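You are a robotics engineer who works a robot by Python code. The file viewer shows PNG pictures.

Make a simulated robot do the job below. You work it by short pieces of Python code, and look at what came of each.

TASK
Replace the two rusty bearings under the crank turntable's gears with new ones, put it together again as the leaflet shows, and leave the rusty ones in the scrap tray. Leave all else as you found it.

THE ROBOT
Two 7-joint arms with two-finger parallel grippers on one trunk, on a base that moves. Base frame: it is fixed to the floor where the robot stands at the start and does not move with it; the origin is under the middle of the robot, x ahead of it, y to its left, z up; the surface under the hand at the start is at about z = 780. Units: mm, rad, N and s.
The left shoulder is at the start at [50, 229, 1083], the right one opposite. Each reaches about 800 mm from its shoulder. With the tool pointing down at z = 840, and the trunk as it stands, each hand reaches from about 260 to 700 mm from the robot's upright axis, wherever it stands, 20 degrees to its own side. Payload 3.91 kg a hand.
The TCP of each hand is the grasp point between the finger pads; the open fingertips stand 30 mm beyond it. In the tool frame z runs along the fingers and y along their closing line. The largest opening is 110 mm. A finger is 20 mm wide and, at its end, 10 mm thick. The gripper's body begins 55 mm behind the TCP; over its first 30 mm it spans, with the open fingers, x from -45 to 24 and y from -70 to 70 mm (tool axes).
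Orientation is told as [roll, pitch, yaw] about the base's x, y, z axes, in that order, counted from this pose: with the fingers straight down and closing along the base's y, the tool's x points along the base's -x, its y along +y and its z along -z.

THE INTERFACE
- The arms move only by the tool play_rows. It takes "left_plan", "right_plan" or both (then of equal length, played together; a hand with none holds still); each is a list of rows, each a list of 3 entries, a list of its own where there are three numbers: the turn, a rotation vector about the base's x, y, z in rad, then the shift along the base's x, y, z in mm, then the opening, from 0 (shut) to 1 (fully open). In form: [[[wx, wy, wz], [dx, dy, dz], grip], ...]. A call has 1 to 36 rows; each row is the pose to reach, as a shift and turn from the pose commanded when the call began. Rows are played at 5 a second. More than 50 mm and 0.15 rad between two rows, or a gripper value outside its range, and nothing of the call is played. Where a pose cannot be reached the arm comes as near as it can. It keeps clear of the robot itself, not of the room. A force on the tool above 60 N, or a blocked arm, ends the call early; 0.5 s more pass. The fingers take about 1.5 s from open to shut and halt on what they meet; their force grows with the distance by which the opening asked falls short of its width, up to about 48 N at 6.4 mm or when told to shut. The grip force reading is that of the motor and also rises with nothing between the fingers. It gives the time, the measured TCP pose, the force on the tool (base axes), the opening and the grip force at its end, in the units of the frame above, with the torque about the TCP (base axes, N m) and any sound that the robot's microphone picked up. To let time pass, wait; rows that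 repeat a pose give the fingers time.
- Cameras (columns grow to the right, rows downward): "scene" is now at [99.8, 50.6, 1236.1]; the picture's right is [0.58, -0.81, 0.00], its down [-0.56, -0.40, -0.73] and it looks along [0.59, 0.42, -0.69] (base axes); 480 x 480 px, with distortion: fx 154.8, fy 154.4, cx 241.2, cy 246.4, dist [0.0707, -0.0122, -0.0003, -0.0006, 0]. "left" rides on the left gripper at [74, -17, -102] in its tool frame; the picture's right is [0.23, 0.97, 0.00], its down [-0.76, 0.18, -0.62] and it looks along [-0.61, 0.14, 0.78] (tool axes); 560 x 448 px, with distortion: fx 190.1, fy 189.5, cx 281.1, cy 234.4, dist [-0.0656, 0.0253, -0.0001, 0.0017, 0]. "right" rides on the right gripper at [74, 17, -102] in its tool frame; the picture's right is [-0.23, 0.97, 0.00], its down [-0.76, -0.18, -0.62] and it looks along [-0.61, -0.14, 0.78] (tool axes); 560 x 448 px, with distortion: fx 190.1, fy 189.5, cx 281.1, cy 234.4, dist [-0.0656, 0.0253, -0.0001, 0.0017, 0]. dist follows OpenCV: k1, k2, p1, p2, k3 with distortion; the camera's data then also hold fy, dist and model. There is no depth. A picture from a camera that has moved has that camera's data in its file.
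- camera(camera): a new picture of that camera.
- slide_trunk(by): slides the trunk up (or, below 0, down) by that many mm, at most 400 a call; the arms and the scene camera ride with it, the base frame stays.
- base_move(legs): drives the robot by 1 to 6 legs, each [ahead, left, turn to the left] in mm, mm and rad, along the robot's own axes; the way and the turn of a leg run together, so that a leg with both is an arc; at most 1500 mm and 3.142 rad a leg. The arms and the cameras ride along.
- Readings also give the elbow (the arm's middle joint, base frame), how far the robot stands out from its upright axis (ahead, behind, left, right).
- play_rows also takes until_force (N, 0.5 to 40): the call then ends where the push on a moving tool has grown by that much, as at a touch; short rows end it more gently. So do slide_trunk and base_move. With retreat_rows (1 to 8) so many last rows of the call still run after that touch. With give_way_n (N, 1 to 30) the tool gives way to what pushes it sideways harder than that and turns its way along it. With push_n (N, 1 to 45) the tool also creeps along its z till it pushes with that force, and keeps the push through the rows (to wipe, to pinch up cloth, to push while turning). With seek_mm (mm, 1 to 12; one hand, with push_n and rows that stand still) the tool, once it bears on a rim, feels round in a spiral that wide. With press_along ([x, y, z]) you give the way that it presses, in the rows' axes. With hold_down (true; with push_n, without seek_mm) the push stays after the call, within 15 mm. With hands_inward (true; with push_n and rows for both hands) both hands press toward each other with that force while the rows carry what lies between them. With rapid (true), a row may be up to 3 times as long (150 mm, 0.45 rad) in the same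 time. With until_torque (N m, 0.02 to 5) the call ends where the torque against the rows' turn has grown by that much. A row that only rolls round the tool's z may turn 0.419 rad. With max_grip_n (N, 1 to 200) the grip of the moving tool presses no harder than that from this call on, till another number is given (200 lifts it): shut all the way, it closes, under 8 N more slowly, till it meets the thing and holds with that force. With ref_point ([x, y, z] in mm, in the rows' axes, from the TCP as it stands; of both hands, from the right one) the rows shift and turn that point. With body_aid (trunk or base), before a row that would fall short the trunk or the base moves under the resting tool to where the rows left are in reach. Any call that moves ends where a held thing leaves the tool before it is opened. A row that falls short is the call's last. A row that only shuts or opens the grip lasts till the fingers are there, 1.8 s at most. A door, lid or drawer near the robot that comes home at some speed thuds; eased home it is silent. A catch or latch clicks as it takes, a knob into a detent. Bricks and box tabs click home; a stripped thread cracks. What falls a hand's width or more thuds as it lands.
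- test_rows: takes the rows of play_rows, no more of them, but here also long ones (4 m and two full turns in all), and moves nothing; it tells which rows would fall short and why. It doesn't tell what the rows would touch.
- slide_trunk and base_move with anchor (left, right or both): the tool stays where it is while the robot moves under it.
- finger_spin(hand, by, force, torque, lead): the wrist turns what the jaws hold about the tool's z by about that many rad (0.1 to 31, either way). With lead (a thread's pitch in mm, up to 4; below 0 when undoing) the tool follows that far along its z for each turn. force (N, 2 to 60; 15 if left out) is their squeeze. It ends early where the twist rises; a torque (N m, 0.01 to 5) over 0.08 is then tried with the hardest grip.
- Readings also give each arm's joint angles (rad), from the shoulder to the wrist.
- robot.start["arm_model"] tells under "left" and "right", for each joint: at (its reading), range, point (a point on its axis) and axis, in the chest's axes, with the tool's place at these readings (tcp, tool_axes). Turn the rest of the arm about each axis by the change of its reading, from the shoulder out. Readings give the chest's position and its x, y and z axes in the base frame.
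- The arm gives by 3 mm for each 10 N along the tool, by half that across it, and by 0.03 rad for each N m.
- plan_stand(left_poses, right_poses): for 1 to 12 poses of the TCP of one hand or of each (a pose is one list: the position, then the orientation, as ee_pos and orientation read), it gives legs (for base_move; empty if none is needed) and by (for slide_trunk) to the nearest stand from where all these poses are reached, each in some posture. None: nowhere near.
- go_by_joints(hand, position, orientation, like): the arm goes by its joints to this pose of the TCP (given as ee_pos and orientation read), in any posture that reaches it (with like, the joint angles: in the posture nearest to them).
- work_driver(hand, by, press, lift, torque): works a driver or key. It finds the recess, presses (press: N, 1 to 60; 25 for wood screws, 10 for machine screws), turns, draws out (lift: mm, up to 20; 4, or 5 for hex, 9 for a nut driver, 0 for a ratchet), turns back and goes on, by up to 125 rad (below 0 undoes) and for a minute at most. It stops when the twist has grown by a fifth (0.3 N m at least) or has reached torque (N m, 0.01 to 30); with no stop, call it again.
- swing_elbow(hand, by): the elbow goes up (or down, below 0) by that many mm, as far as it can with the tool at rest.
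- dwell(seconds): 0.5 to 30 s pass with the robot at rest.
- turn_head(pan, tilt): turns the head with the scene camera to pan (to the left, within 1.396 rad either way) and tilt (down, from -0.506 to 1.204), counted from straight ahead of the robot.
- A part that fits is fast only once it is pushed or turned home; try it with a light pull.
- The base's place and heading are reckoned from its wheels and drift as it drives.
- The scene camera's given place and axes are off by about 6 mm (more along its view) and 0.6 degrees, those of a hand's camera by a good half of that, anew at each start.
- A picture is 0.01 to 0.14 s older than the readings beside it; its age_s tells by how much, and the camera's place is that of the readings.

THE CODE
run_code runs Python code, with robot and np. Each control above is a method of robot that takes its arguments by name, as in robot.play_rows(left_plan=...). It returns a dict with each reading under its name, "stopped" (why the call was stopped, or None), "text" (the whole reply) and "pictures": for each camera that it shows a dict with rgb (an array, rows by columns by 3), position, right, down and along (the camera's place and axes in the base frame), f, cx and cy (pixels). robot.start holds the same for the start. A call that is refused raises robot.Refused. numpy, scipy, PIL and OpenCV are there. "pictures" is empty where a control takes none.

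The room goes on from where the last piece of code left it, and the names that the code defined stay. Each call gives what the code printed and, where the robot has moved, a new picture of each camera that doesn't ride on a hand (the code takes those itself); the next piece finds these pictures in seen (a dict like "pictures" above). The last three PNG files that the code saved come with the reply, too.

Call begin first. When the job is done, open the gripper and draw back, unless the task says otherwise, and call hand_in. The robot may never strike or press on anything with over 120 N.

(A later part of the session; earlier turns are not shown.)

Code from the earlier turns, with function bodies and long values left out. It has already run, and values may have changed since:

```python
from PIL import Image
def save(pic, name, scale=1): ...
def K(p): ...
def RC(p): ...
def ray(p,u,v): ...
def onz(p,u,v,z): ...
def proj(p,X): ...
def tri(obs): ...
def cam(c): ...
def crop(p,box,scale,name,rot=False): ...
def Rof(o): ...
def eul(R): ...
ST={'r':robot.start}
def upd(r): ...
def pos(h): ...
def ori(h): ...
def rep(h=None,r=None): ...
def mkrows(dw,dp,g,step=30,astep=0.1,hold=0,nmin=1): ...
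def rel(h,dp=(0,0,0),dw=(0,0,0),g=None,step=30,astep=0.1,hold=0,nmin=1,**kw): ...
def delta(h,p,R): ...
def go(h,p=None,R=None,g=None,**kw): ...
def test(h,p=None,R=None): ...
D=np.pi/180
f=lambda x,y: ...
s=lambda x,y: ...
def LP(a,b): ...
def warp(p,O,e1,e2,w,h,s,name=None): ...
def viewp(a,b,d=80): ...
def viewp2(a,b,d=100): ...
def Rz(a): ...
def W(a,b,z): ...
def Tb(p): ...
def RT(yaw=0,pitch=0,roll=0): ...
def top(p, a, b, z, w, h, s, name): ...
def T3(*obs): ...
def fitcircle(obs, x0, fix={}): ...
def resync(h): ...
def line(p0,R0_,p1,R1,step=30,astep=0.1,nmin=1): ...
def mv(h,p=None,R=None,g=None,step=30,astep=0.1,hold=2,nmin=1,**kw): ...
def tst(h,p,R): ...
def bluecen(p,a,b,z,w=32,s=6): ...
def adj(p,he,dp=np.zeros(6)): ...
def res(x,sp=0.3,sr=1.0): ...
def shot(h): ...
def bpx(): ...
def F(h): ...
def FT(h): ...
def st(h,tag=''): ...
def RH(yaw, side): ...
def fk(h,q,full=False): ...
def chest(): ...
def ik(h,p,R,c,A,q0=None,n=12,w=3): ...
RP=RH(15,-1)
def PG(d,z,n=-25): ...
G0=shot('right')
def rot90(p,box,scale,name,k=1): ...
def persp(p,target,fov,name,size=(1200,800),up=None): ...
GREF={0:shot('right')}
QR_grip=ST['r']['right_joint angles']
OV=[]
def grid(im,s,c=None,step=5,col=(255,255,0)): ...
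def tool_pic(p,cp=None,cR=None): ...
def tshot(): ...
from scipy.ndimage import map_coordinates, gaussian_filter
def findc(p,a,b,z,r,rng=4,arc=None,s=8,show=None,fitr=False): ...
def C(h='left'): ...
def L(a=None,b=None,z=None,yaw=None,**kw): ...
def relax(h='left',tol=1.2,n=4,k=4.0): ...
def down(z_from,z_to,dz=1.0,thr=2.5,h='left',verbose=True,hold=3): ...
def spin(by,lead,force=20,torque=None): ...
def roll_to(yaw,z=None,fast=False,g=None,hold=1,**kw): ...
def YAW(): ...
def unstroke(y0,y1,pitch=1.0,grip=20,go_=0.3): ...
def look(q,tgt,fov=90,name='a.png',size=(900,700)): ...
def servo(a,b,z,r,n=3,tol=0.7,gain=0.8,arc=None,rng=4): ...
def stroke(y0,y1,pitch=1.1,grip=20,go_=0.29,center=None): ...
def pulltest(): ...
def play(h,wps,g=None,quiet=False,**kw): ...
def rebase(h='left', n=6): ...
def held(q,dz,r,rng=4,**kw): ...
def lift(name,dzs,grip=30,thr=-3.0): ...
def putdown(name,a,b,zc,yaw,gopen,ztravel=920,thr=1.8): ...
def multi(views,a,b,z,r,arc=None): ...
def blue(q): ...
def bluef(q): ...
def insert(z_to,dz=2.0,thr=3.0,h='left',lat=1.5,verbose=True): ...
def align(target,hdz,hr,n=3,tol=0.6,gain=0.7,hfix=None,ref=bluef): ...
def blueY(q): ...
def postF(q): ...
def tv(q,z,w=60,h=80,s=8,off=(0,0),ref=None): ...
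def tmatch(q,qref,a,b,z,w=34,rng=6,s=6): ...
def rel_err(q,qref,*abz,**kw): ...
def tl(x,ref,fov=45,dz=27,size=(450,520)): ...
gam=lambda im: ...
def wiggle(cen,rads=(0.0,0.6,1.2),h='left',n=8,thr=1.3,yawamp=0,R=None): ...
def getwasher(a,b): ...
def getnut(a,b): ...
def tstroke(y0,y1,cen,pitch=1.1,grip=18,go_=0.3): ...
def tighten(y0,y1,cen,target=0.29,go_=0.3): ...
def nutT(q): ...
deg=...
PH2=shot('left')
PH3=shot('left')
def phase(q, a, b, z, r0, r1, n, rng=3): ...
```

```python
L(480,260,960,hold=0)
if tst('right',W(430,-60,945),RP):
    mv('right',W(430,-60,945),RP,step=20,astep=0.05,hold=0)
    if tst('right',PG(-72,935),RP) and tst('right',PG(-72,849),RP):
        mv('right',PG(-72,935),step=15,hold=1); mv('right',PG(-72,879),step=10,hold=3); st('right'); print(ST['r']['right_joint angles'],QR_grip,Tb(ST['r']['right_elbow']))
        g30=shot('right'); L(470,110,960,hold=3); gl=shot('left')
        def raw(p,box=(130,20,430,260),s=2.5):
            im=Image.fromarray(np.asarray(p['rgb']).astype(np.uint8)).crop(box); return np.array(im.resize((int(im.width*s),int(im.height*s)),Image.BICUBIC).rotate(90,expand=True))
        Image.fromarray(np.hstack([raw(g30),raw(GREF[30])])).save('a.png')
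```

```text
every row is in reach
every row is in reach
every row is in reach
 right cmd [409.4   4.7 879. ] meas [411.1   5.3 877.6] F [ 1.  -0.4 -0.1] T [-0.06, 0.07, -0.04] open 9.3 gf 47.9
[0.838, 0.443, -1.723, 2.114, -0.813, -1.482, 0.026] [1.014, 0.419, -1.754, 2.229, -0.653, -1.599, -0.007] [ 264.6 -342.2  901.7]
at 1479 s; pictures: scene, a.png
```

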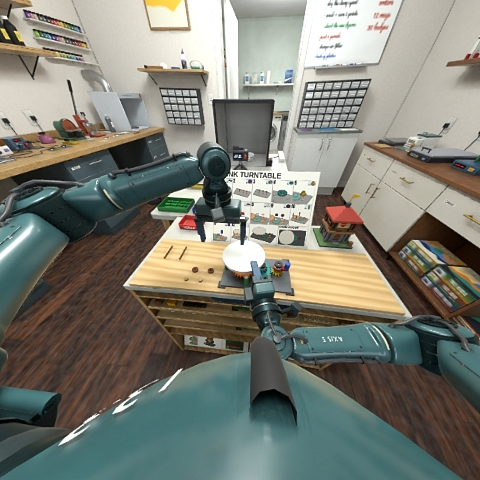

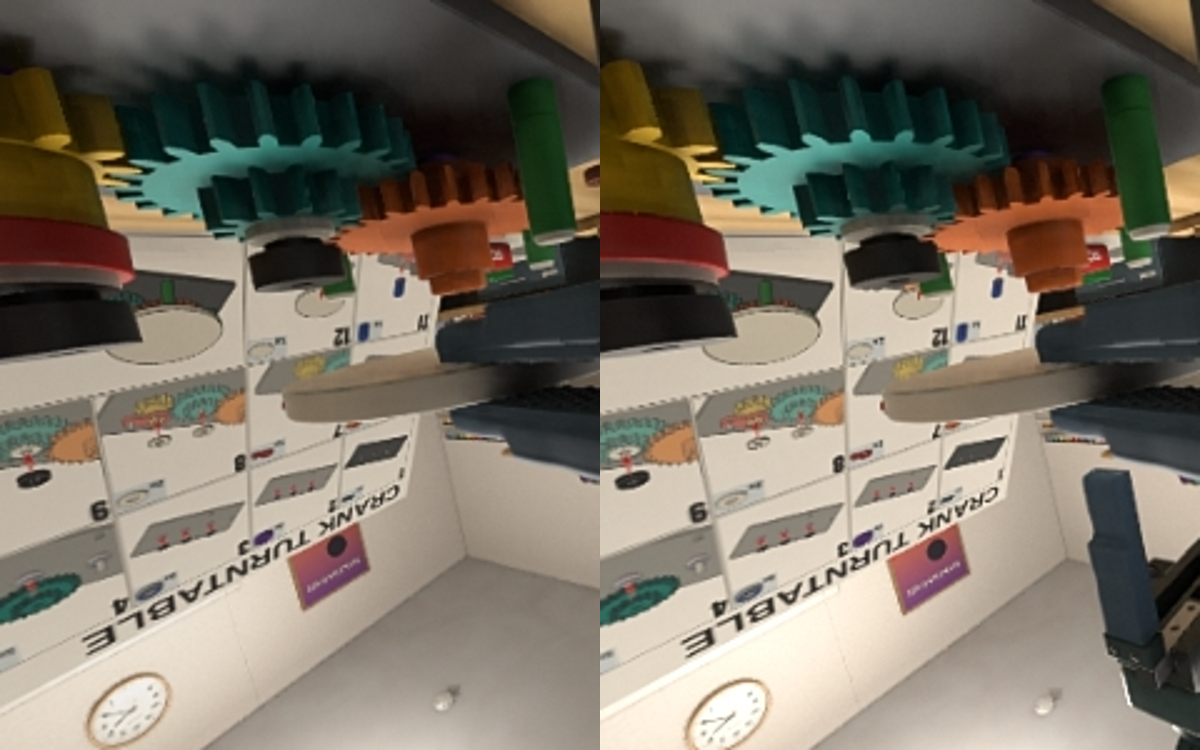

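```python
mv('right',PG(-72,895),hold=0); p_=Tb(PG(-72,895)); mv('right',W(p_[0],p_[1]-110,895),step=15,hold=2)
L(545,63,955,hold=4); k0=tshot(); hexc=findc(k0,470,46.5,852,4.2,fitr=True)[0]; print('hex',hexc,'cam',Tb(k0['position']))
mv('right',PG(-72,895),step=15,hold=0); mv('right',PG(-72,861),step=8,hold=3); st('right')
def platter():
    k=tshot(); z=Tb(pos('right'))[2]+4.5; d,mx=tmatch(k,k0,545,112,798,w=36,rng=4)
    e,im=findc(k,hexc[0],hexc[1],z,70,rng=5,arc=[(-35,35),(50,130),(145,215)],s=4,fitr=True); return e[:2]-d-hexc[:2],e[2],d,mx,im
err,r_,d,mx,im=platter(); print(err,r_,d,mx); Image.fromarray(im).save('a.png')
```

```text
hex [469.5  50.    4.3] cam [ 474.4   46.2 1054.4]
 right cmd [409.4   4.7 861. ] meas [411.2   4.6 861.4] F [ 0.2  0.1 -0.6] T [-0.02, 0.1, -0.02] open 9.3 gf 47.5
[ 0.5 -0.4] 68.32339644158759 [ 0.2 -0. ] 0.4646550714969635
at 1487 s; pictures: scene, a.png
```

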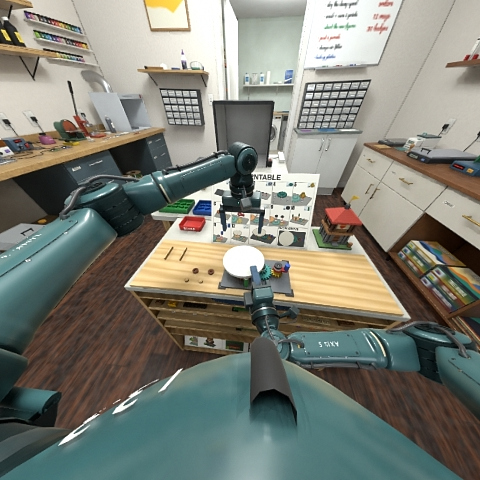

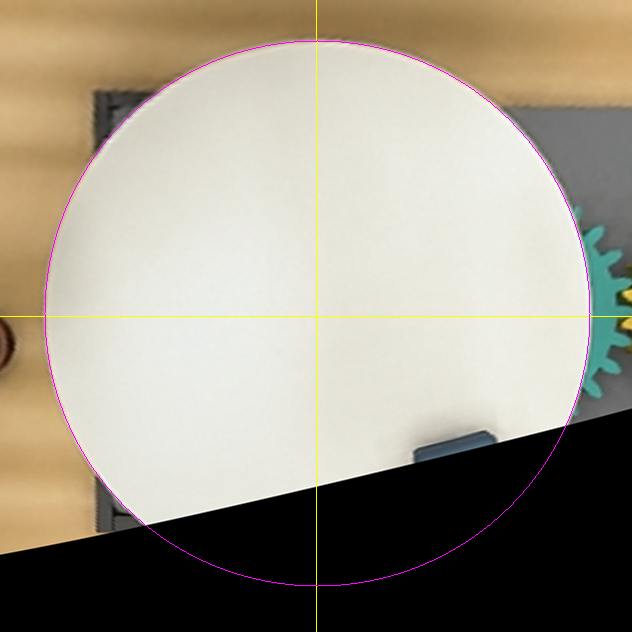

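```python
c=C('right'); mv('right',W(c[0]-0.4,c[1]+0.3,859),hold=3); print(platter()[:4]); st('right')
ok=insert(845,dz=1.0,thr=2.0,h='right'); print(ok, platter()[:4])
g=shot('right'); Image.fromarray(np.hstack([raw(g,(200,60,360,240),4)[::-1,::-1],raw(GREF[0],(200,60,360,240),4)[::-1,::-1]])).save('a.png')
```

```text
(array([ 0.6, -0.5]), np.float64(68.44395733890104), array([ 0.2, -0. ]), 0.5091339945793152)
 right cmd [409.   5. 859.] meas [410.7   5.  859.1] F [ 0.3  0.8 -1.6] T [-0.02, 0.08, 0.01] open 9.3 gf 48.0
 cmd [409.   5. 858.] meas [410.8   5.  858.8] F [ 0.1  0.4 -0.6] T [-0.03, 0.05, 0.04]
 cmd [409.   5. 857.] meas [410.1   6.  857.6] F [ 0.5  0.9 -1.4] T [-0.01, 0.03, -0.03]
 cmd [409.   5. 856.] meas [409.5   4.9 854.9] F [ 0.2  0.6 -0.7] T [-0.02, 0.1, -0.02]
 cmd [409.   5. 855.] meas [409.5   5.  854.6] F [-0.1 -0.5 -0.9] T [-0.05, 0.06, 0.0]
 cmd [409.   5. 854.] meas [409.3   5.7 853.4] F [0.3 0.3 0.7] T [0.01, -0.03, -0.01]
 cmd [409.   5. 853.] meas [409.3   6.1 853.3] F [ 0.2 -0.2  3.2] T [0.1, -0.2, -0.07]
False (array([-0.3,  0.1]), np.float64(69.09209043877419), array([ 0.3, -0. ]), 0.5142213106155396)
at 1493 s; pictures: scene, a.png
```

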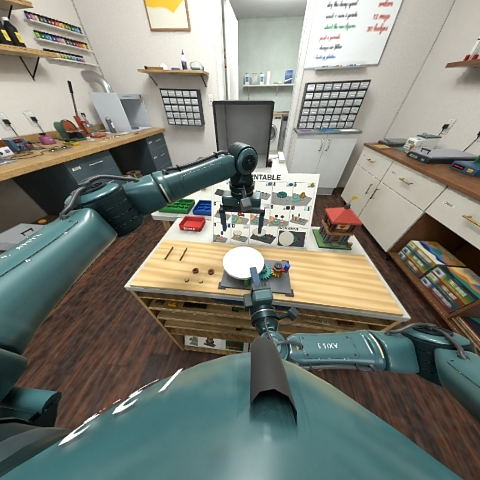

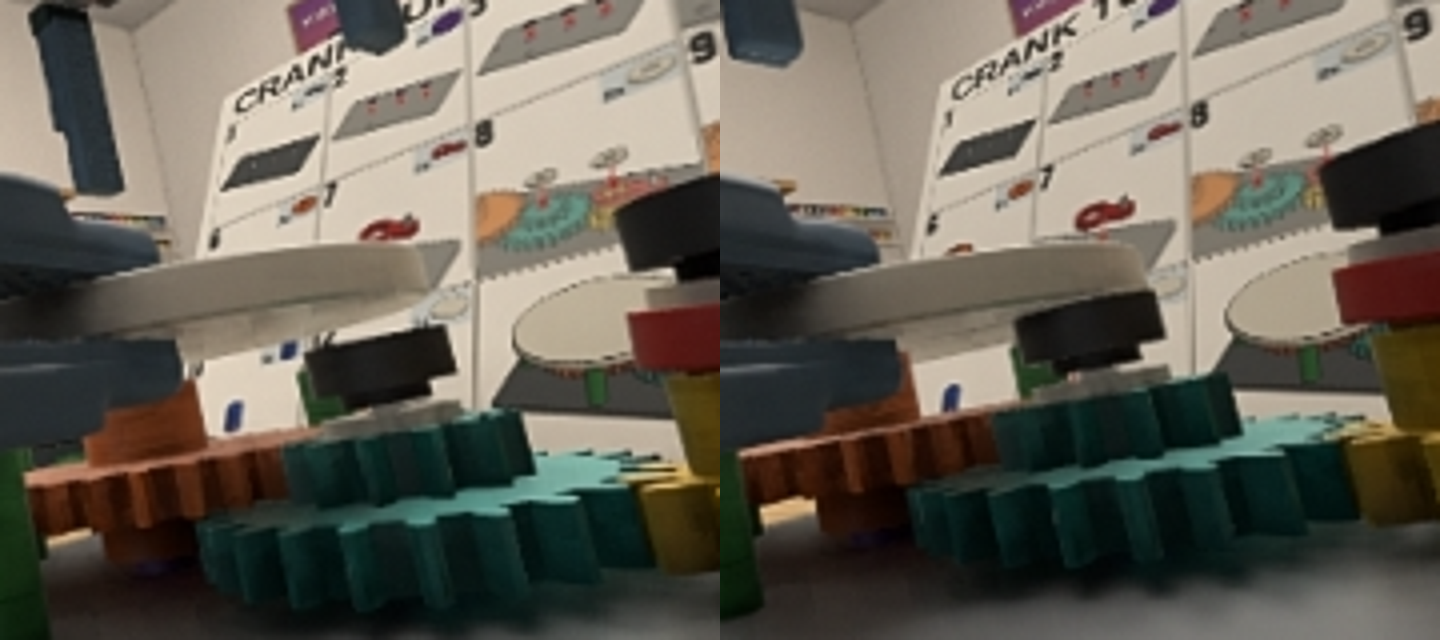

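```python
ok=wiggle((409.6,4.4),(0,0.7,1.3),h='right',n=6,thr=0.3); print(ok,platter()[:2]); st('right')
```

```text
w [409.6   4.4 853. ] meas [409.3   6.1 853.3] [ 0.1 -0.7  2.6]
  w [410.3   4.4 853. ] meas [410.3   6.  853.8] [0.1 0.3 3.3]
  w [409.9   5.  853. ] meas [410.3   6.  853.7] [-0.2 -0.7  1.8]
  w [409.2   5.  853. ] meas [410.5   5.7 854.5] [-0.1 -0.2  4.5]
  w [408.9   4.4 853. ] meas [410.5   5.8 854.8] [ 0.2 -0.6  2.6]
  w [409.2   3.8 853. ] meas [410.1   3.4 854.2] [ 0.8 -0.1  4.5]
  w [410.    3.8 853. ] meas [410.1   3.5 854.4] [0.1 0.6 3.2]
  w [410.9   4.4 853. ] meas [410.7   5.  851.5] [ 0.3 -0.3 -1. ]
True (array([ 0.7, -0.6]), np.float64(68.55174057244334))
 right cmd [410.9   4.4 853. ] meas [410.7   5.  851.5] F [ 0.3 -0.3 -1. ] T [-0.02, 0.11, 0.0] open 9.3 gf 48.2
at 1500 s; pictures: scene
```

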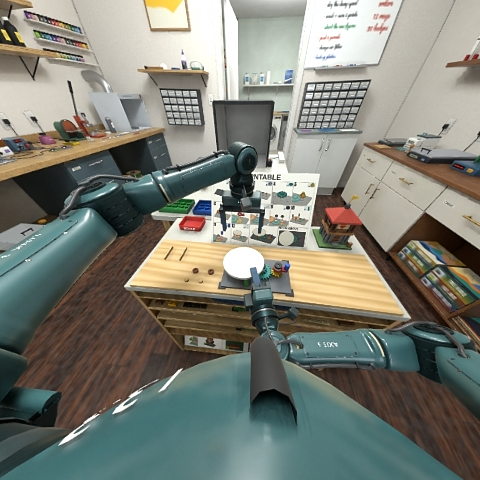

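```python
ok=insert(844,dz=1.0,thr=2.5,h='right'); print(ok, platter()[:2])
g=shot('right'); Image.fromarray(np.hstack([raw(g,(200,60,360,240),4)[::-1,::-1],raw(GREF[0],(200,60,360,240),4)[::-1,::-1]])).save('a.png')
```

```text
cmd [410.9   4.4 852. ] meas [410.9   4.9 851.6] F [-0.1 -0.4 -1.7] T [-0.01, 0.03, 0.02]
 cmd [410.9   4.4 851. ] meas [410.7   4.7 850.4] F [-1.   0.2 -0.4] T [-0.01, -0.01, 0.09]
 cmd [410.9   4.4 850. ] meas [412.3   3.8 849.2] F [-1.4  0.7 -0.4] T [-0.05, 0.05, 0.05]
 cmd [410.7   4.5 849. ] meas [411.6   5.7 848.5] F [-0.3 -0.4  0.8] T [0.0, 0.01, 0.04]
 cmd [410.7   4.5 848. ] meas [411.4   5.8 848.1] F [-1.9 -0.2  2.5] T [0.08, -0.03, 0.02]
 cmd [410.4   4.5 847. ] meas [411.4   5.8 848. ] F [-0.5 -0.9  4.8] T [0.11, 0.02, 0.04]
False (array([ 1. , -0.2]), np.float64(68.68328839758341))
at 1506 s; pictures: scene, a.png
```

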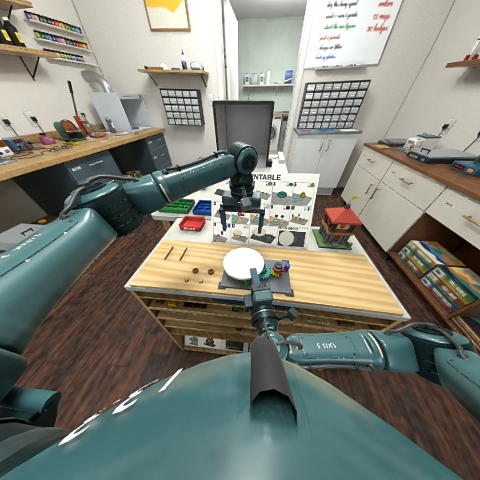

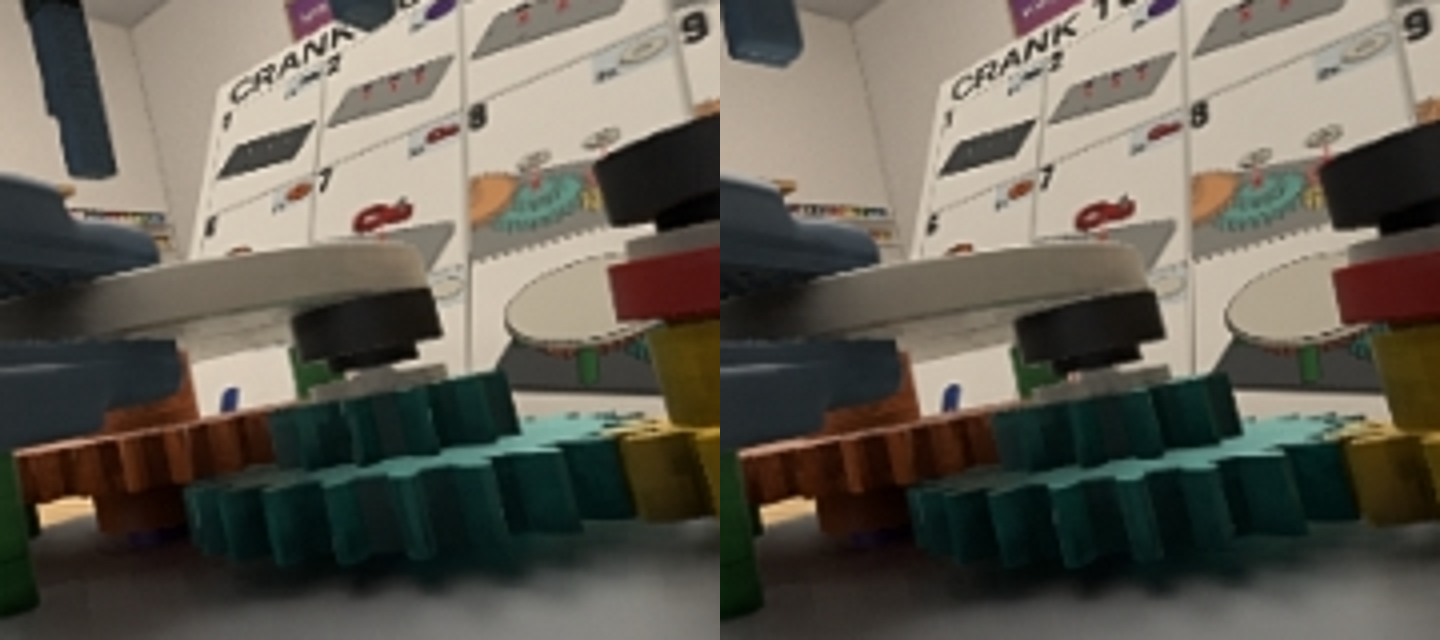

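```python
c=C('right'); mv('right',W(c[0],c[1],849.2),hold=2); mv('right',g=0.145,hold=5); st('right'); g1=shot('right')
for d in (-80,-92,-105,-118):
    mv('right',PG(d,849.2),step=5,hold=2); st('right',d)
    if np.linalg.norm(F('right'))>4: break
g2=shot('right')
Image.fromarray(np.hstack([persp(g2,W(470,10,830),190,None,size=(750,450)),persp(G0,W(470,10,830),190,None,size=(750,450))])).save('a.png')
```

```text
right cmd [410.4   4.5 849.2] meas [411.9   5.2 849.9] F [-0.1 -0.4  0.1] T [0.01, -0.0, 0.02] open 16.3 gf 0.1
-80 right cmd [401.7   2.6 849.2] meas [402.    2.2 850. ] F [-0.1  0.9  0.1] T [-0.03, 0.04, -0.01] open 16.3 gf 0.0
-92 right cmd [390.1  -0.5 849.2] meas [391.4  -0.  848.5] F [-0.5 -0.5  0.1] T [-0.04, 0.02, -0.01] open 16.3 gf 0.1
-105 right cmd [377.5  -3.8 849.2] meas [378.8  -3.2 848.8] F [-0.3  1.  -0.2] T [-0.03, 0.02, 0.01] open 16.3 gf 0.0
-118 right cmd [365.   -7.2 849.2] meas [364.9  -7.5 848.8] F [0.2 0.5 0.3] T [-0.04, 0.01, 0.01] open 16.3 gf 0.1
at 1512 s; pictures: scene, a.png
```

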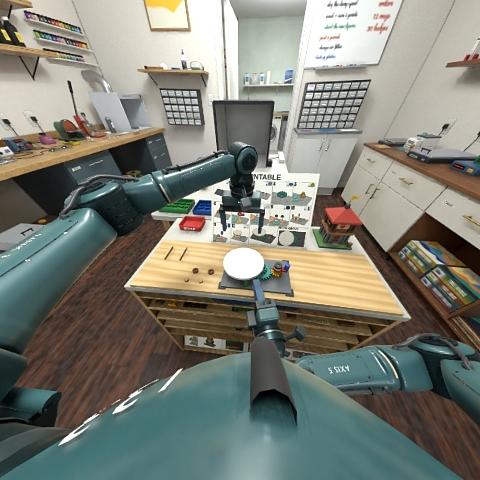

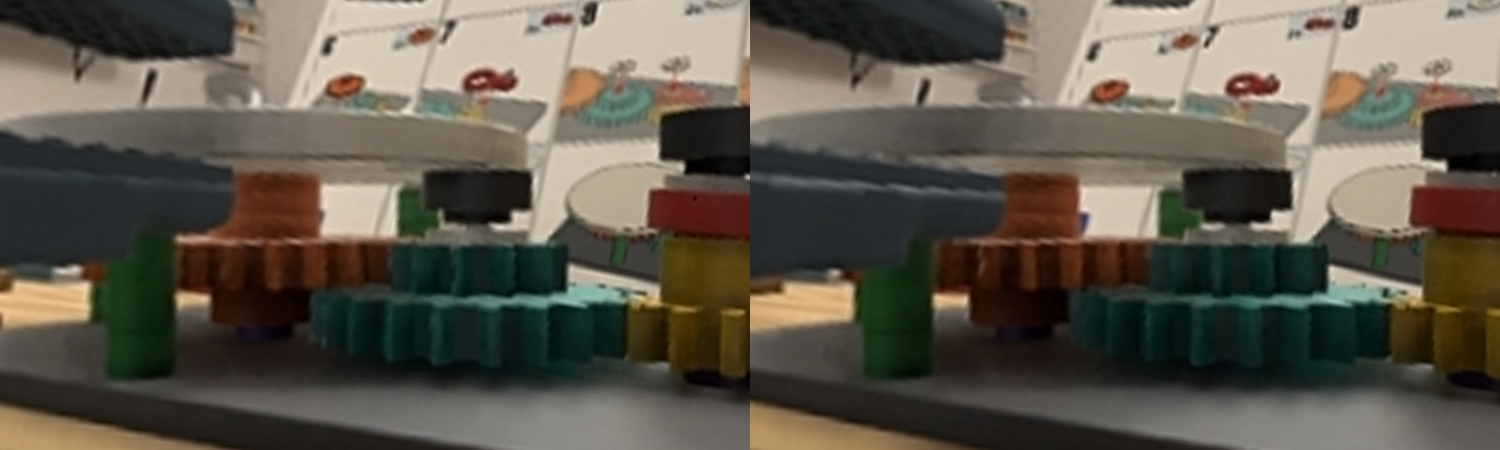

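```python
L(471,-102,955,g=0.19,hold=0); roll_to(-90); L(z=905,step=12,hold=2); q=tshot(); e=findc(q,471,-102,858,6.5,rng=4)[0]; print(e)
L(e[0],-103,880,step=5,hold=3); st('left')
ga=shot('right'); a0=C()[0]
for da in (5,10,15,19):
    L(a0+da,-103+(1.5 if da>12 else 0),hold=2); st('left',da)
    if np.linalg.norm(F('left'))>4: break
gb=shot('right'); qb=tshot()
for da in (12,5,0,-2.5):
    L(a0+da,-103,hold=2); st('left',da)
    if np.linalg.norm(F('left'))>4: break
L(a0,-103,hold=2); gc=shot('right'); L(z=930,step=10,hold=1)
Image.fromarray(np.vstack([persp(x,W(470,-5,826),200,None,size=(1100,330)) for x in (ga,gb,gc)])).save('a.png'); look(qb,(471,-60,835),160,'b.png');
```

```text
[ 472.3 -101.7    6.5]
 left cmd [ 472.3 -103.   880. ] meas [ 473.3 -103.6  882.7] F [1.1 0.3 0.6] T [0.0, 0.0, 0.01] open 20.5 gf 0.0
5 left cmd [ 477.3 -103.   880. ] meas [ 477.8 -102.   882.8] F [0.9 0.9 0.5] T [0.0, 0.01, 0.02] open 20.5 gf 0.0
10 left cmd [ 482.3 -103.   880. ] meas [ 482.9 -102.1  880.7] F [ 0.5 -0.  -0.5] T [0.0, 0.01, -0.02] open 20.5 gf 0.1
15 left cmd [ 487.3 -101.5  880. ] meas [ 488.1 -102.3  879.3] F [-0.6 -0.2  0.3] T [-0.01, 0.0, -0.01] open 20.9 gf 0.2
19 left cmd [ 491.3 -101.5  880. ] meas [ 491.6 -103.3  881.8] F [ 0.1 -1.   0.8] T [-0.01, 0.03, -0.02] open 20.6 gf 0.1
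12 left cmd [ 484.3 -103.   880. ] meas [ 484.9 -101.8  880.6] F [-0.9  0.1  0.2] T [-0.02, 0.01, 0.0] open 20.6 gf 0.1
5 left cmd [ 477.3 -103.   880. ] meas [ 478.3 -103.7  880.6] F [-0.5 -0.1  0. ] T [0.02, -0.01, 0.02] open 20.6 gf 0.0
0 left cmd [ 472.3 -103.   880. ] meas [ 472.2 -103.9  881.4] F [ 0.9  0.1 -0.1] T [0.01, 0.02, 0.0] open 20.6 gf 0.0
-2.5 left cmd [ 469.8 -103.   880. ] meas [ 469.9 -103.5  880.8] F [ 0.  -0.4  0.1] T [-0.01, 0.0, 0.02] open 20.6 gf 0.1
at 1528 s; pictures: scene, a.png, b.png
```

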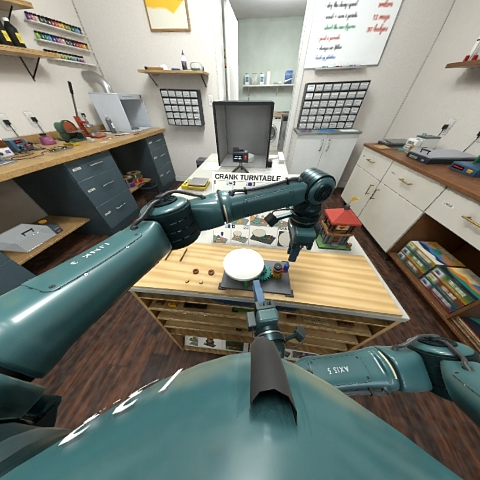

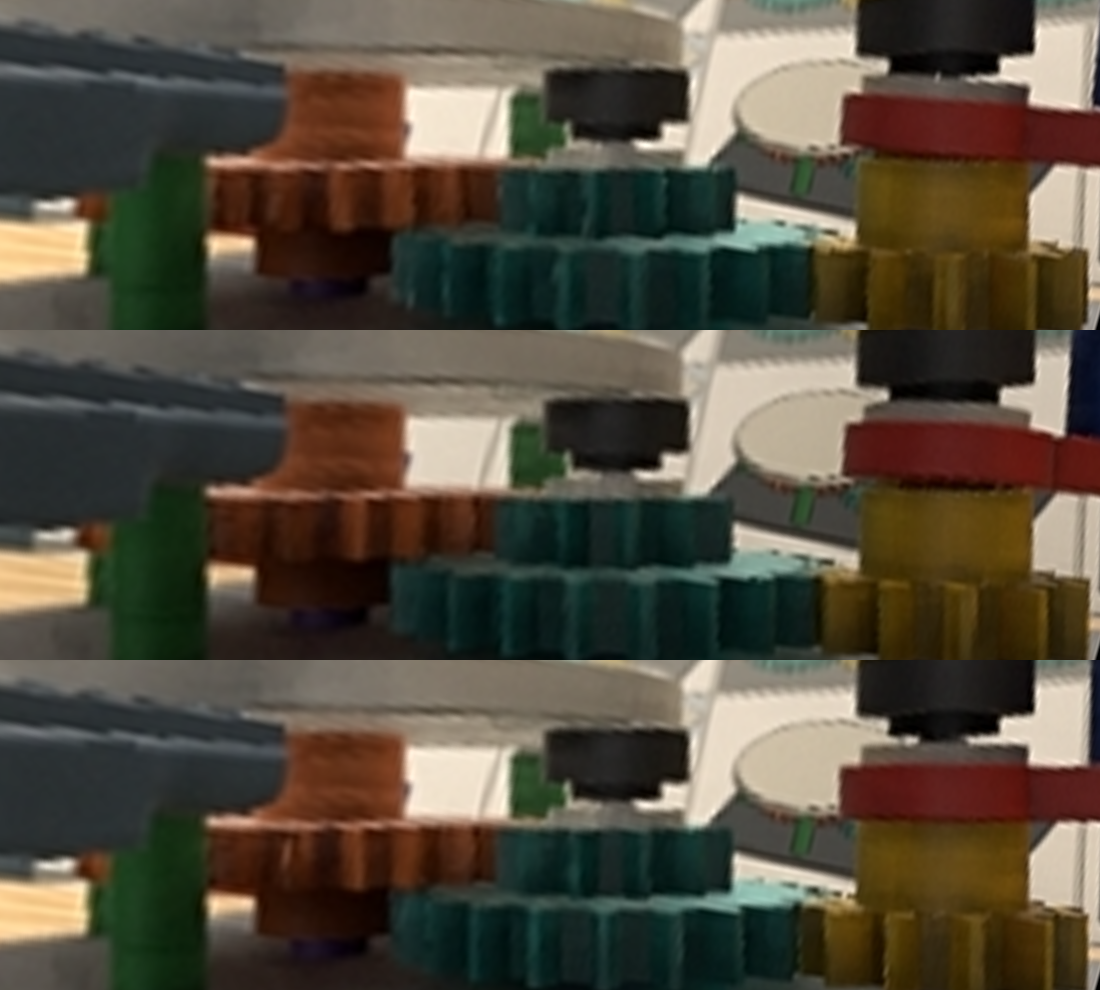

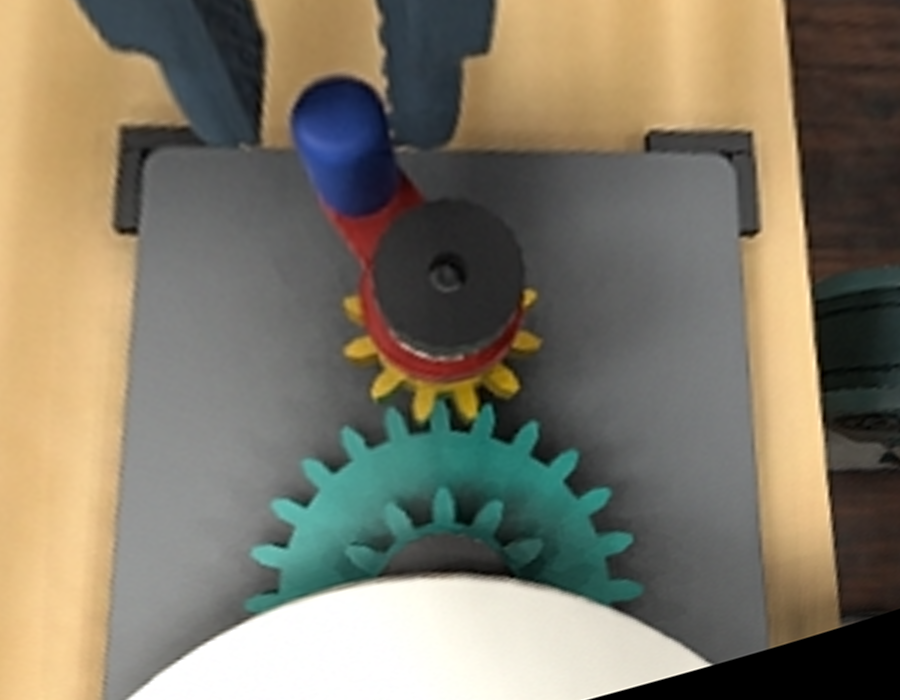

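```python
L(z=960,hold=0); L(480,100,960,hold=0); roll_to(0,fast=True); L(500,300,960,g=1.0,hold=0)
mv('right',PG(-118,945),step=15,hold=0); mv('right',W(430,-60,960),hold=0); mv('right',W(440,-330,980),RH(-5,-1),step=25,astep=0.05); st('right')
SV=[]
for a,b,z,pit in [(640,340,980,-25),(600,260,960,-35)]:
    if tst('left',W(a,b,z),RT(0,pit)): mv('left',W(a,b,z),RT(0,pit),hold=3); SV.append(shot('left'))
crop(SV[0],(0,0,560,300),2.5,'a.png',True); crop(SV[1],(0,0,560,300),2.5,'b.png',True)
```

```text
right cmd [ 440. -330.  980.] meas [ 441.8 -329.   982.5] F [0.2 0.3 0. ] T [-0.01, 0.0, -0.02] open 16.3 gf 0.0
every row is in reach
every row is in reach
at 1542 s; pictures: scene, a.png, b.png
```

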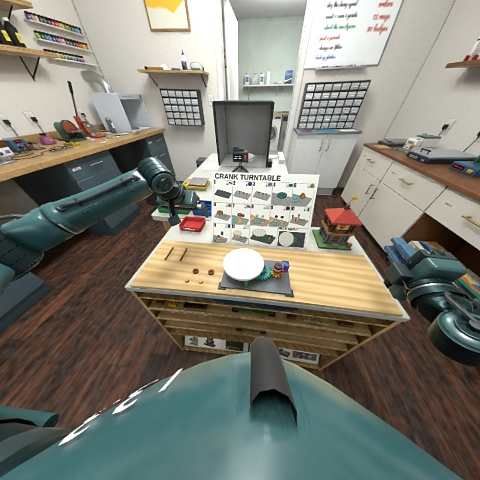

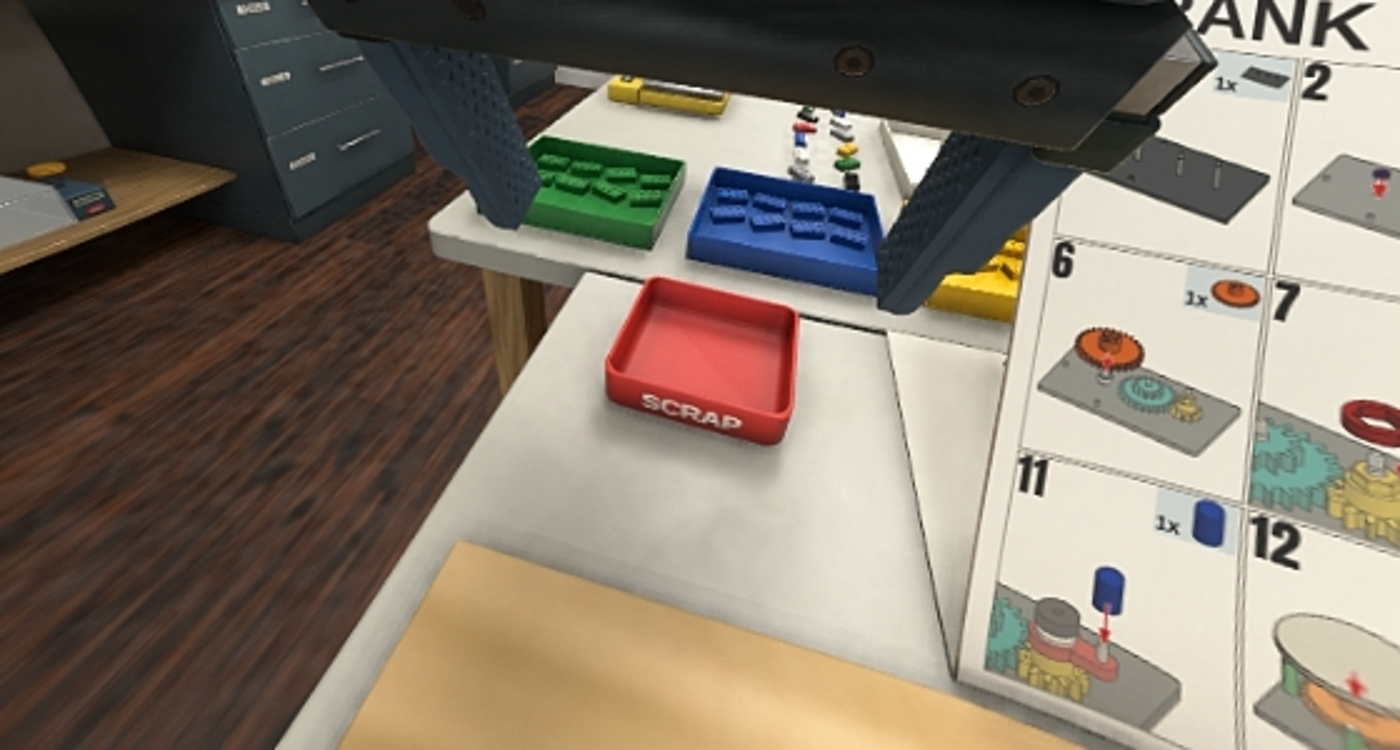

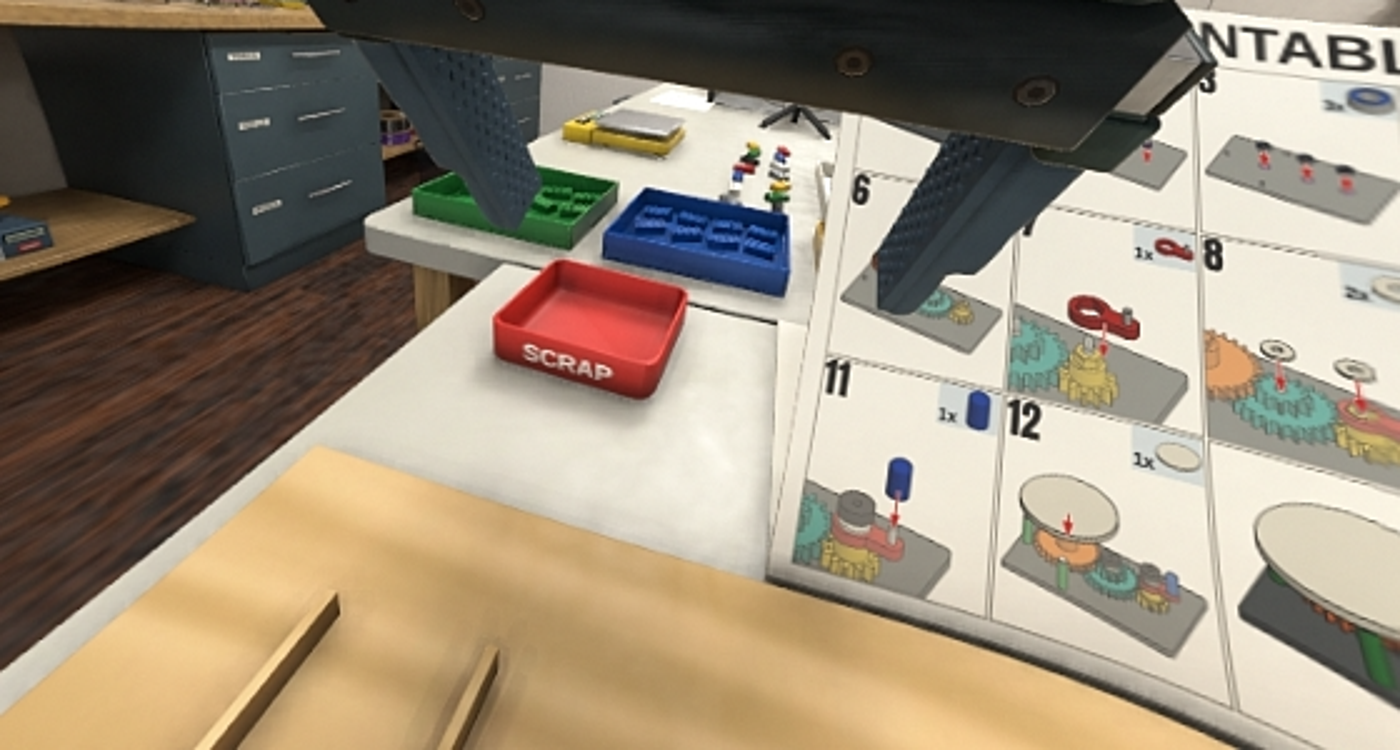

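```python
for n_,p0,p1 in [('fl',(608,370),(495,319)),('fr',(788,416),(655,366)),('bl',(653,278),(560,260)),('br',(798,311),(686,290)),('leaflet',(958,681),(768,578))]:
    print(n_,T3((SV[0],*f(*p0)),(SV[1],*f(*p1))))
print('base fr',Tb(onz(SV[0],*f(778,443),780)),'base fl',Tb(onz(SV[0],*f(610,400),780)))
for pit in (0,-20,-35,-45):
    R=RT(0,pit); p=W(770,335,788)-R[:,2]*28
    r=robot.plan_stand(left_poses=[list(map(float,p))+list(map(float,eul(R)))]); print(pit,Tb(p),r['text'])
print(ST['r']['stands out'],ST['r']['chest position'],ST['r']['robot x, y, heading'])
```

```text
fl (array([707.1, 389.8, 812.3]), array([0.4, 0.4]))
fr (array([711. , 287.3, 805.5]), array([0., 0.]))
bl (array([793.1, 389. , 809.3]), array([0.4, 0.4]))
br (array([785.9, 285.7, 813.8]), array([0.3, 0.3]))
leaflet (array([628.4, 211.2, 783.2]), array([0.1, 0.1]))
base fr [711.1 288.2 780. ] base fl [711.  390.2 780. ]
0 [770. 335. 816.] legs: [[75.0, 525.0, 0.0], [0.0, 0.0, -1.571]]
by: -100.0
-20 [760.4 335.  814.3] legs: [[0.0, 150.0, 0.0], [0.0, 0.0, -1.047]]
by: -100.0
-35 [753.9 335.  810.9] legs: [[0.0, 75.0, 0.0], [0.0, 0.0, -0.524]]
by: -100.0
-45 [750.2 335.  807.8] legs: [[0.0, 0.0, -0.524]]
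by: -100.0
[628.0, 295.0, 516.0, 600.0] [0.0, 164.8, 1103.3] [0.2, 165.0, 0.224]
at 1542 s; pictures: scene
```

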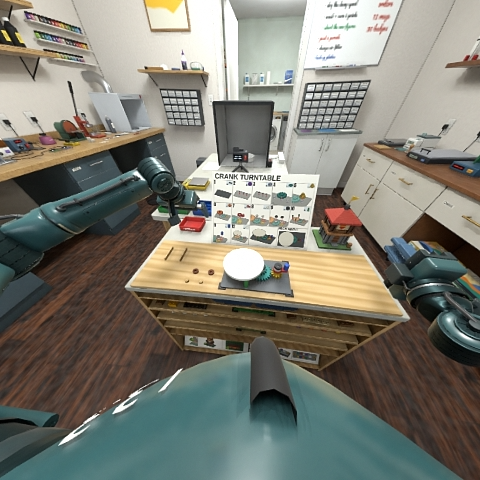

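```python
mv('left',W(520,250,930),RT(0,-15),g=0.3); mv('right',W(470,-330,1000),hold=1)
r=upd(robot.slide_trunk(by=-115,anchor='both')); print(r['stopped'],r['chest position'],r['left_joint angles'],r['right_joint angles'],Tb(r['left_elbow']),Tb(r['right_elbow'])); st('left'); st('right')
resync('right'); rebase('left')
RS=RT(0,-35)
def trayp(a,b,z): return W(a,b,z)-RS[:,2]*27
tst('left',W(458,165,823),RT(0)); tst('left',trayp(750,322,850),RS); tst('left',trayp(750,322,788),RS); tst('left',trayp(750,356,788),RS)
```

```text
None [-0.8, 165.4, 987.6] [1.538, 0.798, -1.115, 1.662, 1.386, -1.827, 0.785] [1.229, 1.539, -1.169, 2.445, 0.066, -1.002, -0.054] [272.6 439.5 987.9] [  81.8 -537.7  986.6]
 left cmd [520. 250. 930.] meas [516.7 248.9 932.6] F [-0.5  0.1  0.2] T [-0.01, -0.02, 0.01] open 33.0 gf 0.1
 right cmd [ 470. -330. 1000.] meas [ 470.8 -328.6 1000.6] F [-0.3 -0.1  0.7] T [0.02, 0.03, 0.0] open 16.3 gf 0.0
rebase [ 0.8 -0.4 -1.6 -6.2 -0.3 -0.6] [0.6 0.8 0.4 0.9 1.1 0.4]
every row is in reach
every row is in reach
every row is in reach
every row is in reach
at 1551 s; pictures: scene
```

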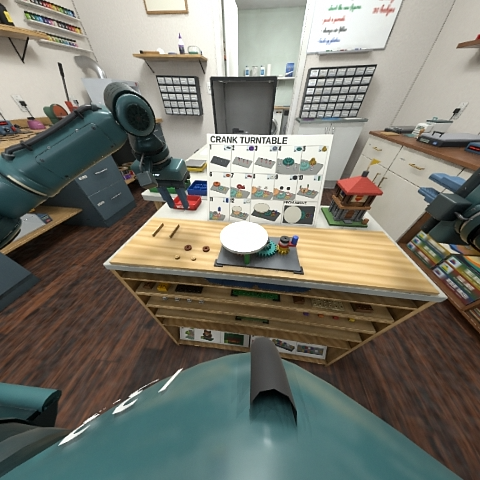

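```python
def getrusty(a,b):
    mv('left',W(a,b,915),RT(0),g=0.3,hold=0); L(z=850,step=12); q=servo(a,b,799,11,n=2,gain=0.6,arc=[(-20,200)]); L(z=832,step=6,hold=2); q=servo(a,b,799,11,n=2,gain=0.6,tol=1.0,arc=[(-20,200)])
    dz=Tb(pos('left'))[2]-832; L(z=824-dz,step=4,hold=3); st('left')
    mv('left',g=0.0,hold=7,max_grip_n=30); st('left','grip'); L(z=838,step=4,hold=1); L(z=915,step=14,hold=1); st('left'); return look(tshot(),(a,b,890),70,None,(500,500))
i0=getrusty(458,165)
mv('left',W(560,322,915),RT(0,-15),step=25,hold=0); mv('left',trayp(750,322,850),RS,step=20,hold=3); st('left'); print(Tb(ST['r']['left_elbow']))
q=shot('left'); Image.fromarray(np.hstack([i0,top(q,750,338,809,150,125,4,None)])).save('a.png')
```

```text
servo cmd [458. 165. 850.] err [0.  1.5]
servo cmd [458.  165.9 850. ] err [0.  0.4]
servo cmd [458.  165.9 832. ] err [-0.8 -0.8]
servo cmd [457.6 165.4 832. ] err [-0.9  0.4]
 left cmd [457.6 165.4 822.6] meas [456.9 165.1 823.4] F [ 0.2 -0.  -0.2] T [-0.04, -0.02, 0.02] open 33.0 gf 0.1
grip left cmd [457.6 165.4 822.6] meas [456.9 165.1 823.4] F [ 0.   0.  -0.2] T [-0.01, 0.0, 0.01] open 20.8 gf 28.0
 left cmd [457.6 165.4 915. ] meas [456.7 165.1 914.7] F [0.3 1.  0.1] T [0.02, -0.01, -0.02] open 20.8 gf 28.3
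 left cmd [734.5 322.  872.1] meas [737.3 322.5 874.4] F [-0.4 -0.3  0.5] T [0.02, 0.01, 0.02] open 20.8 gf 28.0
[331.7 355.8 997.1]
at 1570 s; pictures: scene, a.png
```

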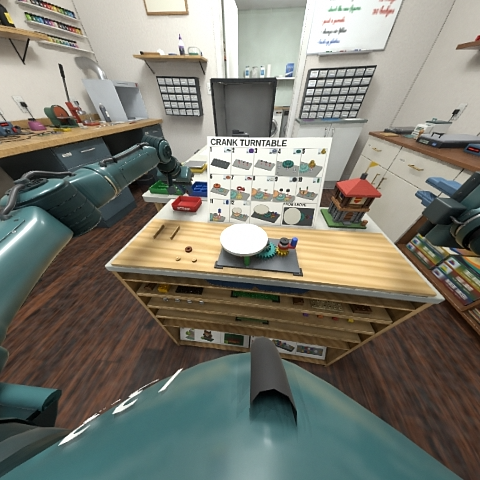

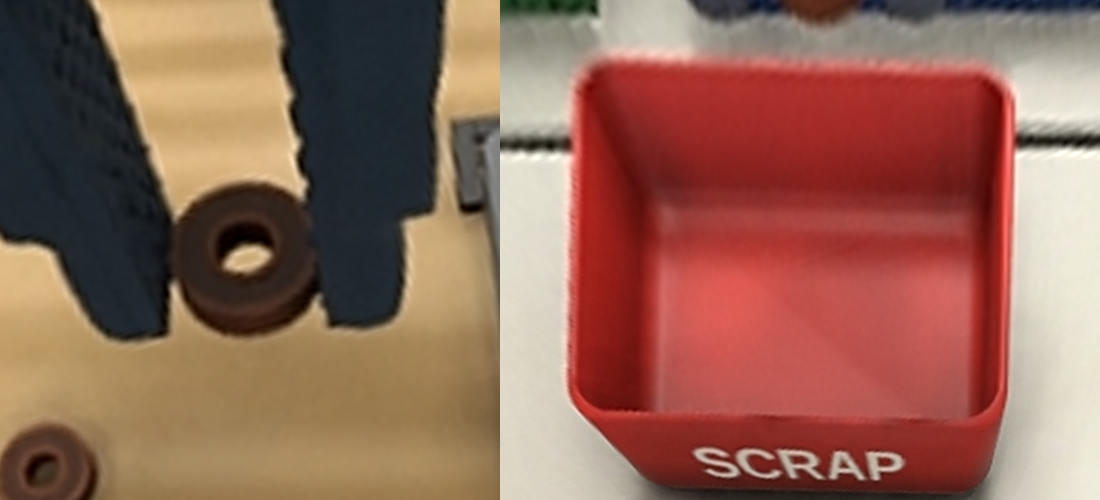

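```python
def scrap(a,b):
    mv('left',trayp(a,b,825),RS,step=10,hold=1); mv('left',trayp(a,b,802),RS,step=6,hold=3); st('left')
    z=C()[2]; ok=down(z-2,z-20,2.0,thr=1.5); 
    if not ok: print('no contact'); return False
    L(z=C()[2]+1.5,hold=2); mv('left',g=0.235,hold=5); st('left'); mv('left',trayp(a-3,b,850),RS,step=8,hold=2); return True
ok=scrap(755,321); q=shot('left'); look(q,(755,338,790),150);
```

```text
left cmd [739.5 321.  824.1] meas [739.6 321.5 825.4] F [ 0.4  0.2 -0.2] T [0.02, 0.01, 0.03] open 20.8 gf 27.9
 left cmd [739.5 321.  822.1] meas [740.3 320.6 821.7] F [ 0.3 -0.6  0.2] T [-0.01, -0.01, -0.03] open 20.8 gf 28.2
 left cmd [739.5 321.  820.1] meas [740.1 322.1 819.3] F [ 0.2 -0.  -0.5] T [-0.01, 0.02, -0.01] open 20.8 gf 27.9
 left cmd [739.5 321.  818.1] meas [740.7 319.1 818.6] F [0.5 0.4 0.4] T [0.01, 0.01, 0.0] open 20.8 gf 28.0
 left cmd [739.5 321.  816.1] meas [740.6 320.4 817.3] F [ 1.1  0.5 -0.1] T [-0.02, 0.02, 0.02] open 20.8 gf 27.7
 left cmd [739.5 321.  814.1] meas [740.3 320.6 814.5] F [-0.4  0.7  2.9] T [-0.0, -0.05, 0.01] open 20.8 gf 28.2
 left cmd [739.5 321.  815.6] meas [740.  320.5 814.4] F [ 0.7 -0.5 -0.3] T [-0.01, -0.01, -0.01] open 25.6 gf 0.1
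at 1581 s; pictures: scene, a.png
```

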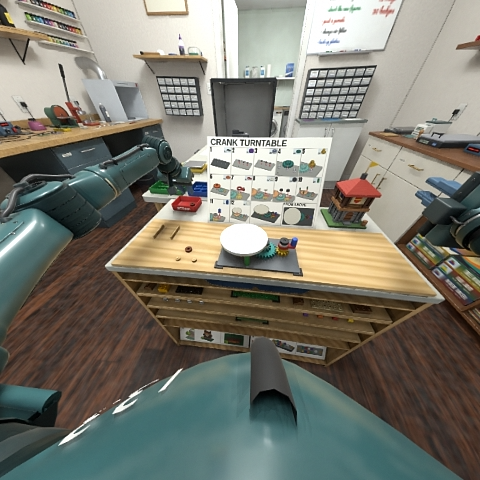

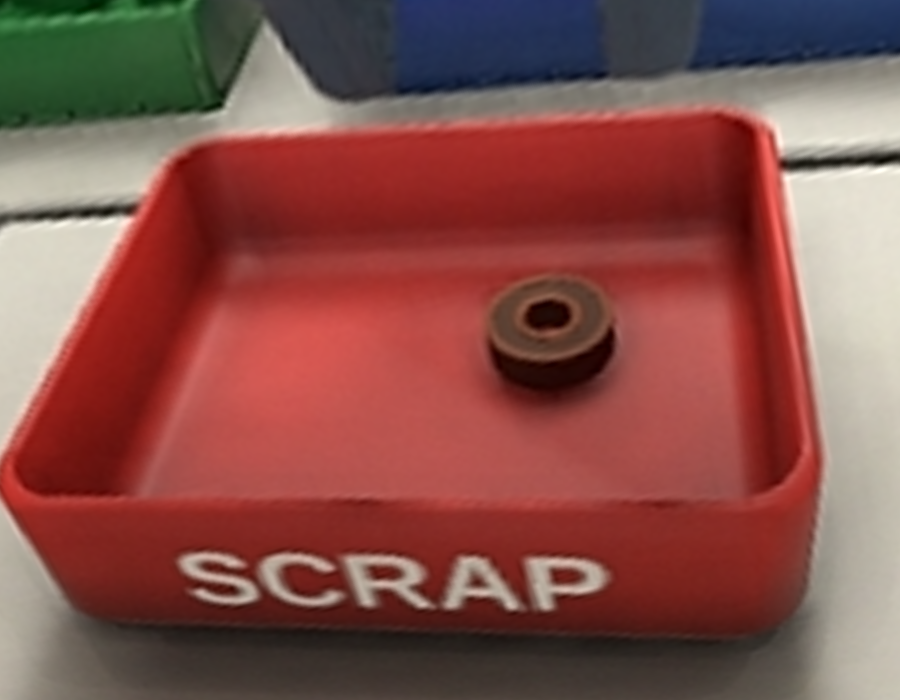

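```python
print(findc(q,760,322,790,11,rng=8)[0])
mv('left',W(560,322,915),RT(0,-15),step=25,hold=0)
i0=getrusty(457.5,222)
mv('left',W(560,350,915),RT(0,-15),step=25,hold=0); mv('left',trayp(750,359,850),RS,step=20,hold=2)
ok=scrap(750,359); q=shot('left'); look(q,(755,338,790),150);
```

```text
[755.9 321.5  11. ]
servo cmd [457.5 222.  850. ] err [-1.3  1.6]
servo cmd [456.7 223.  850. ] err [-0.1  0.7]
servo cmd [456.7 223.4 832. ] err [-0.5  0.1]
 left cmd [456.7 223.4 823.4] meas [457.7 222.5 824.1] F [-0.  -0.1 -0.5] T [-0.02, 0.05, -0.01] open 33.0 gf 0.0
grip left cmd [456.7 223.4 823.4] meas [457.7 222.6 824.2] F [1.4 1.1 0.3] T [0.02, 0.03, 0.01] open 21.1 gf 27.7
 left cmd [456.7 223.4 915. ] meas [458.3 223.9 913.9] F [ 0.3 -0.3  0.2] T [-0.02, -0.03, -0.02] open 21.1 gf 27.3
 left cmd [734.5 359.  824.1] meas [734.9 359.1 824.9] F [ 1.1 -0.4  0.4] T [-0.02, -0.04, -0.01] open 21.1 gf 27.4
 left cmd [734.5 359.  822.1] meas [736.3 358.3 822.3] F [ 0.7 -0.4 -0.9] T [-0.01, 0.0, -0.03] open 21.1 gf 26.9
 left cmd [734.5 359.  820.1] meas [735.3 358.2 819.8] F [ 0.1  0.6 -0.8] T [-0.03, 0.03, -0.03] open 21.1 gf 27.6
 left cmd [734.5 359.  818.1] meas [735.3 358.1 819.7] F [ 0.2 -0.8 -0.8] T [0.02, -0.01, 0.0] open 21.1 gf 27.4
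 left cmd [734.5 359.  816.1] meas [735.4 360.1 817.1] F [ 0.1 -0.4 -0.9] T [0.04, 0.0, -0.01] open 21.1 gf 27.6
 left cmd [734.5 359.  814.1] meas [735.5 359.9 816.8] F [-0.   1.3  2.2] T [0.02, -0.06, -0.01] open 21.1 gf 27.7
 left cmd [734.5 359.  815.6] meas [736.1 360.  815.1] F [0.1 0.2 1. ] T [-0.01, 0.0, -0.03] open 26.0 gf 0.1
at 1612 s; pictures: scene, a.png
```

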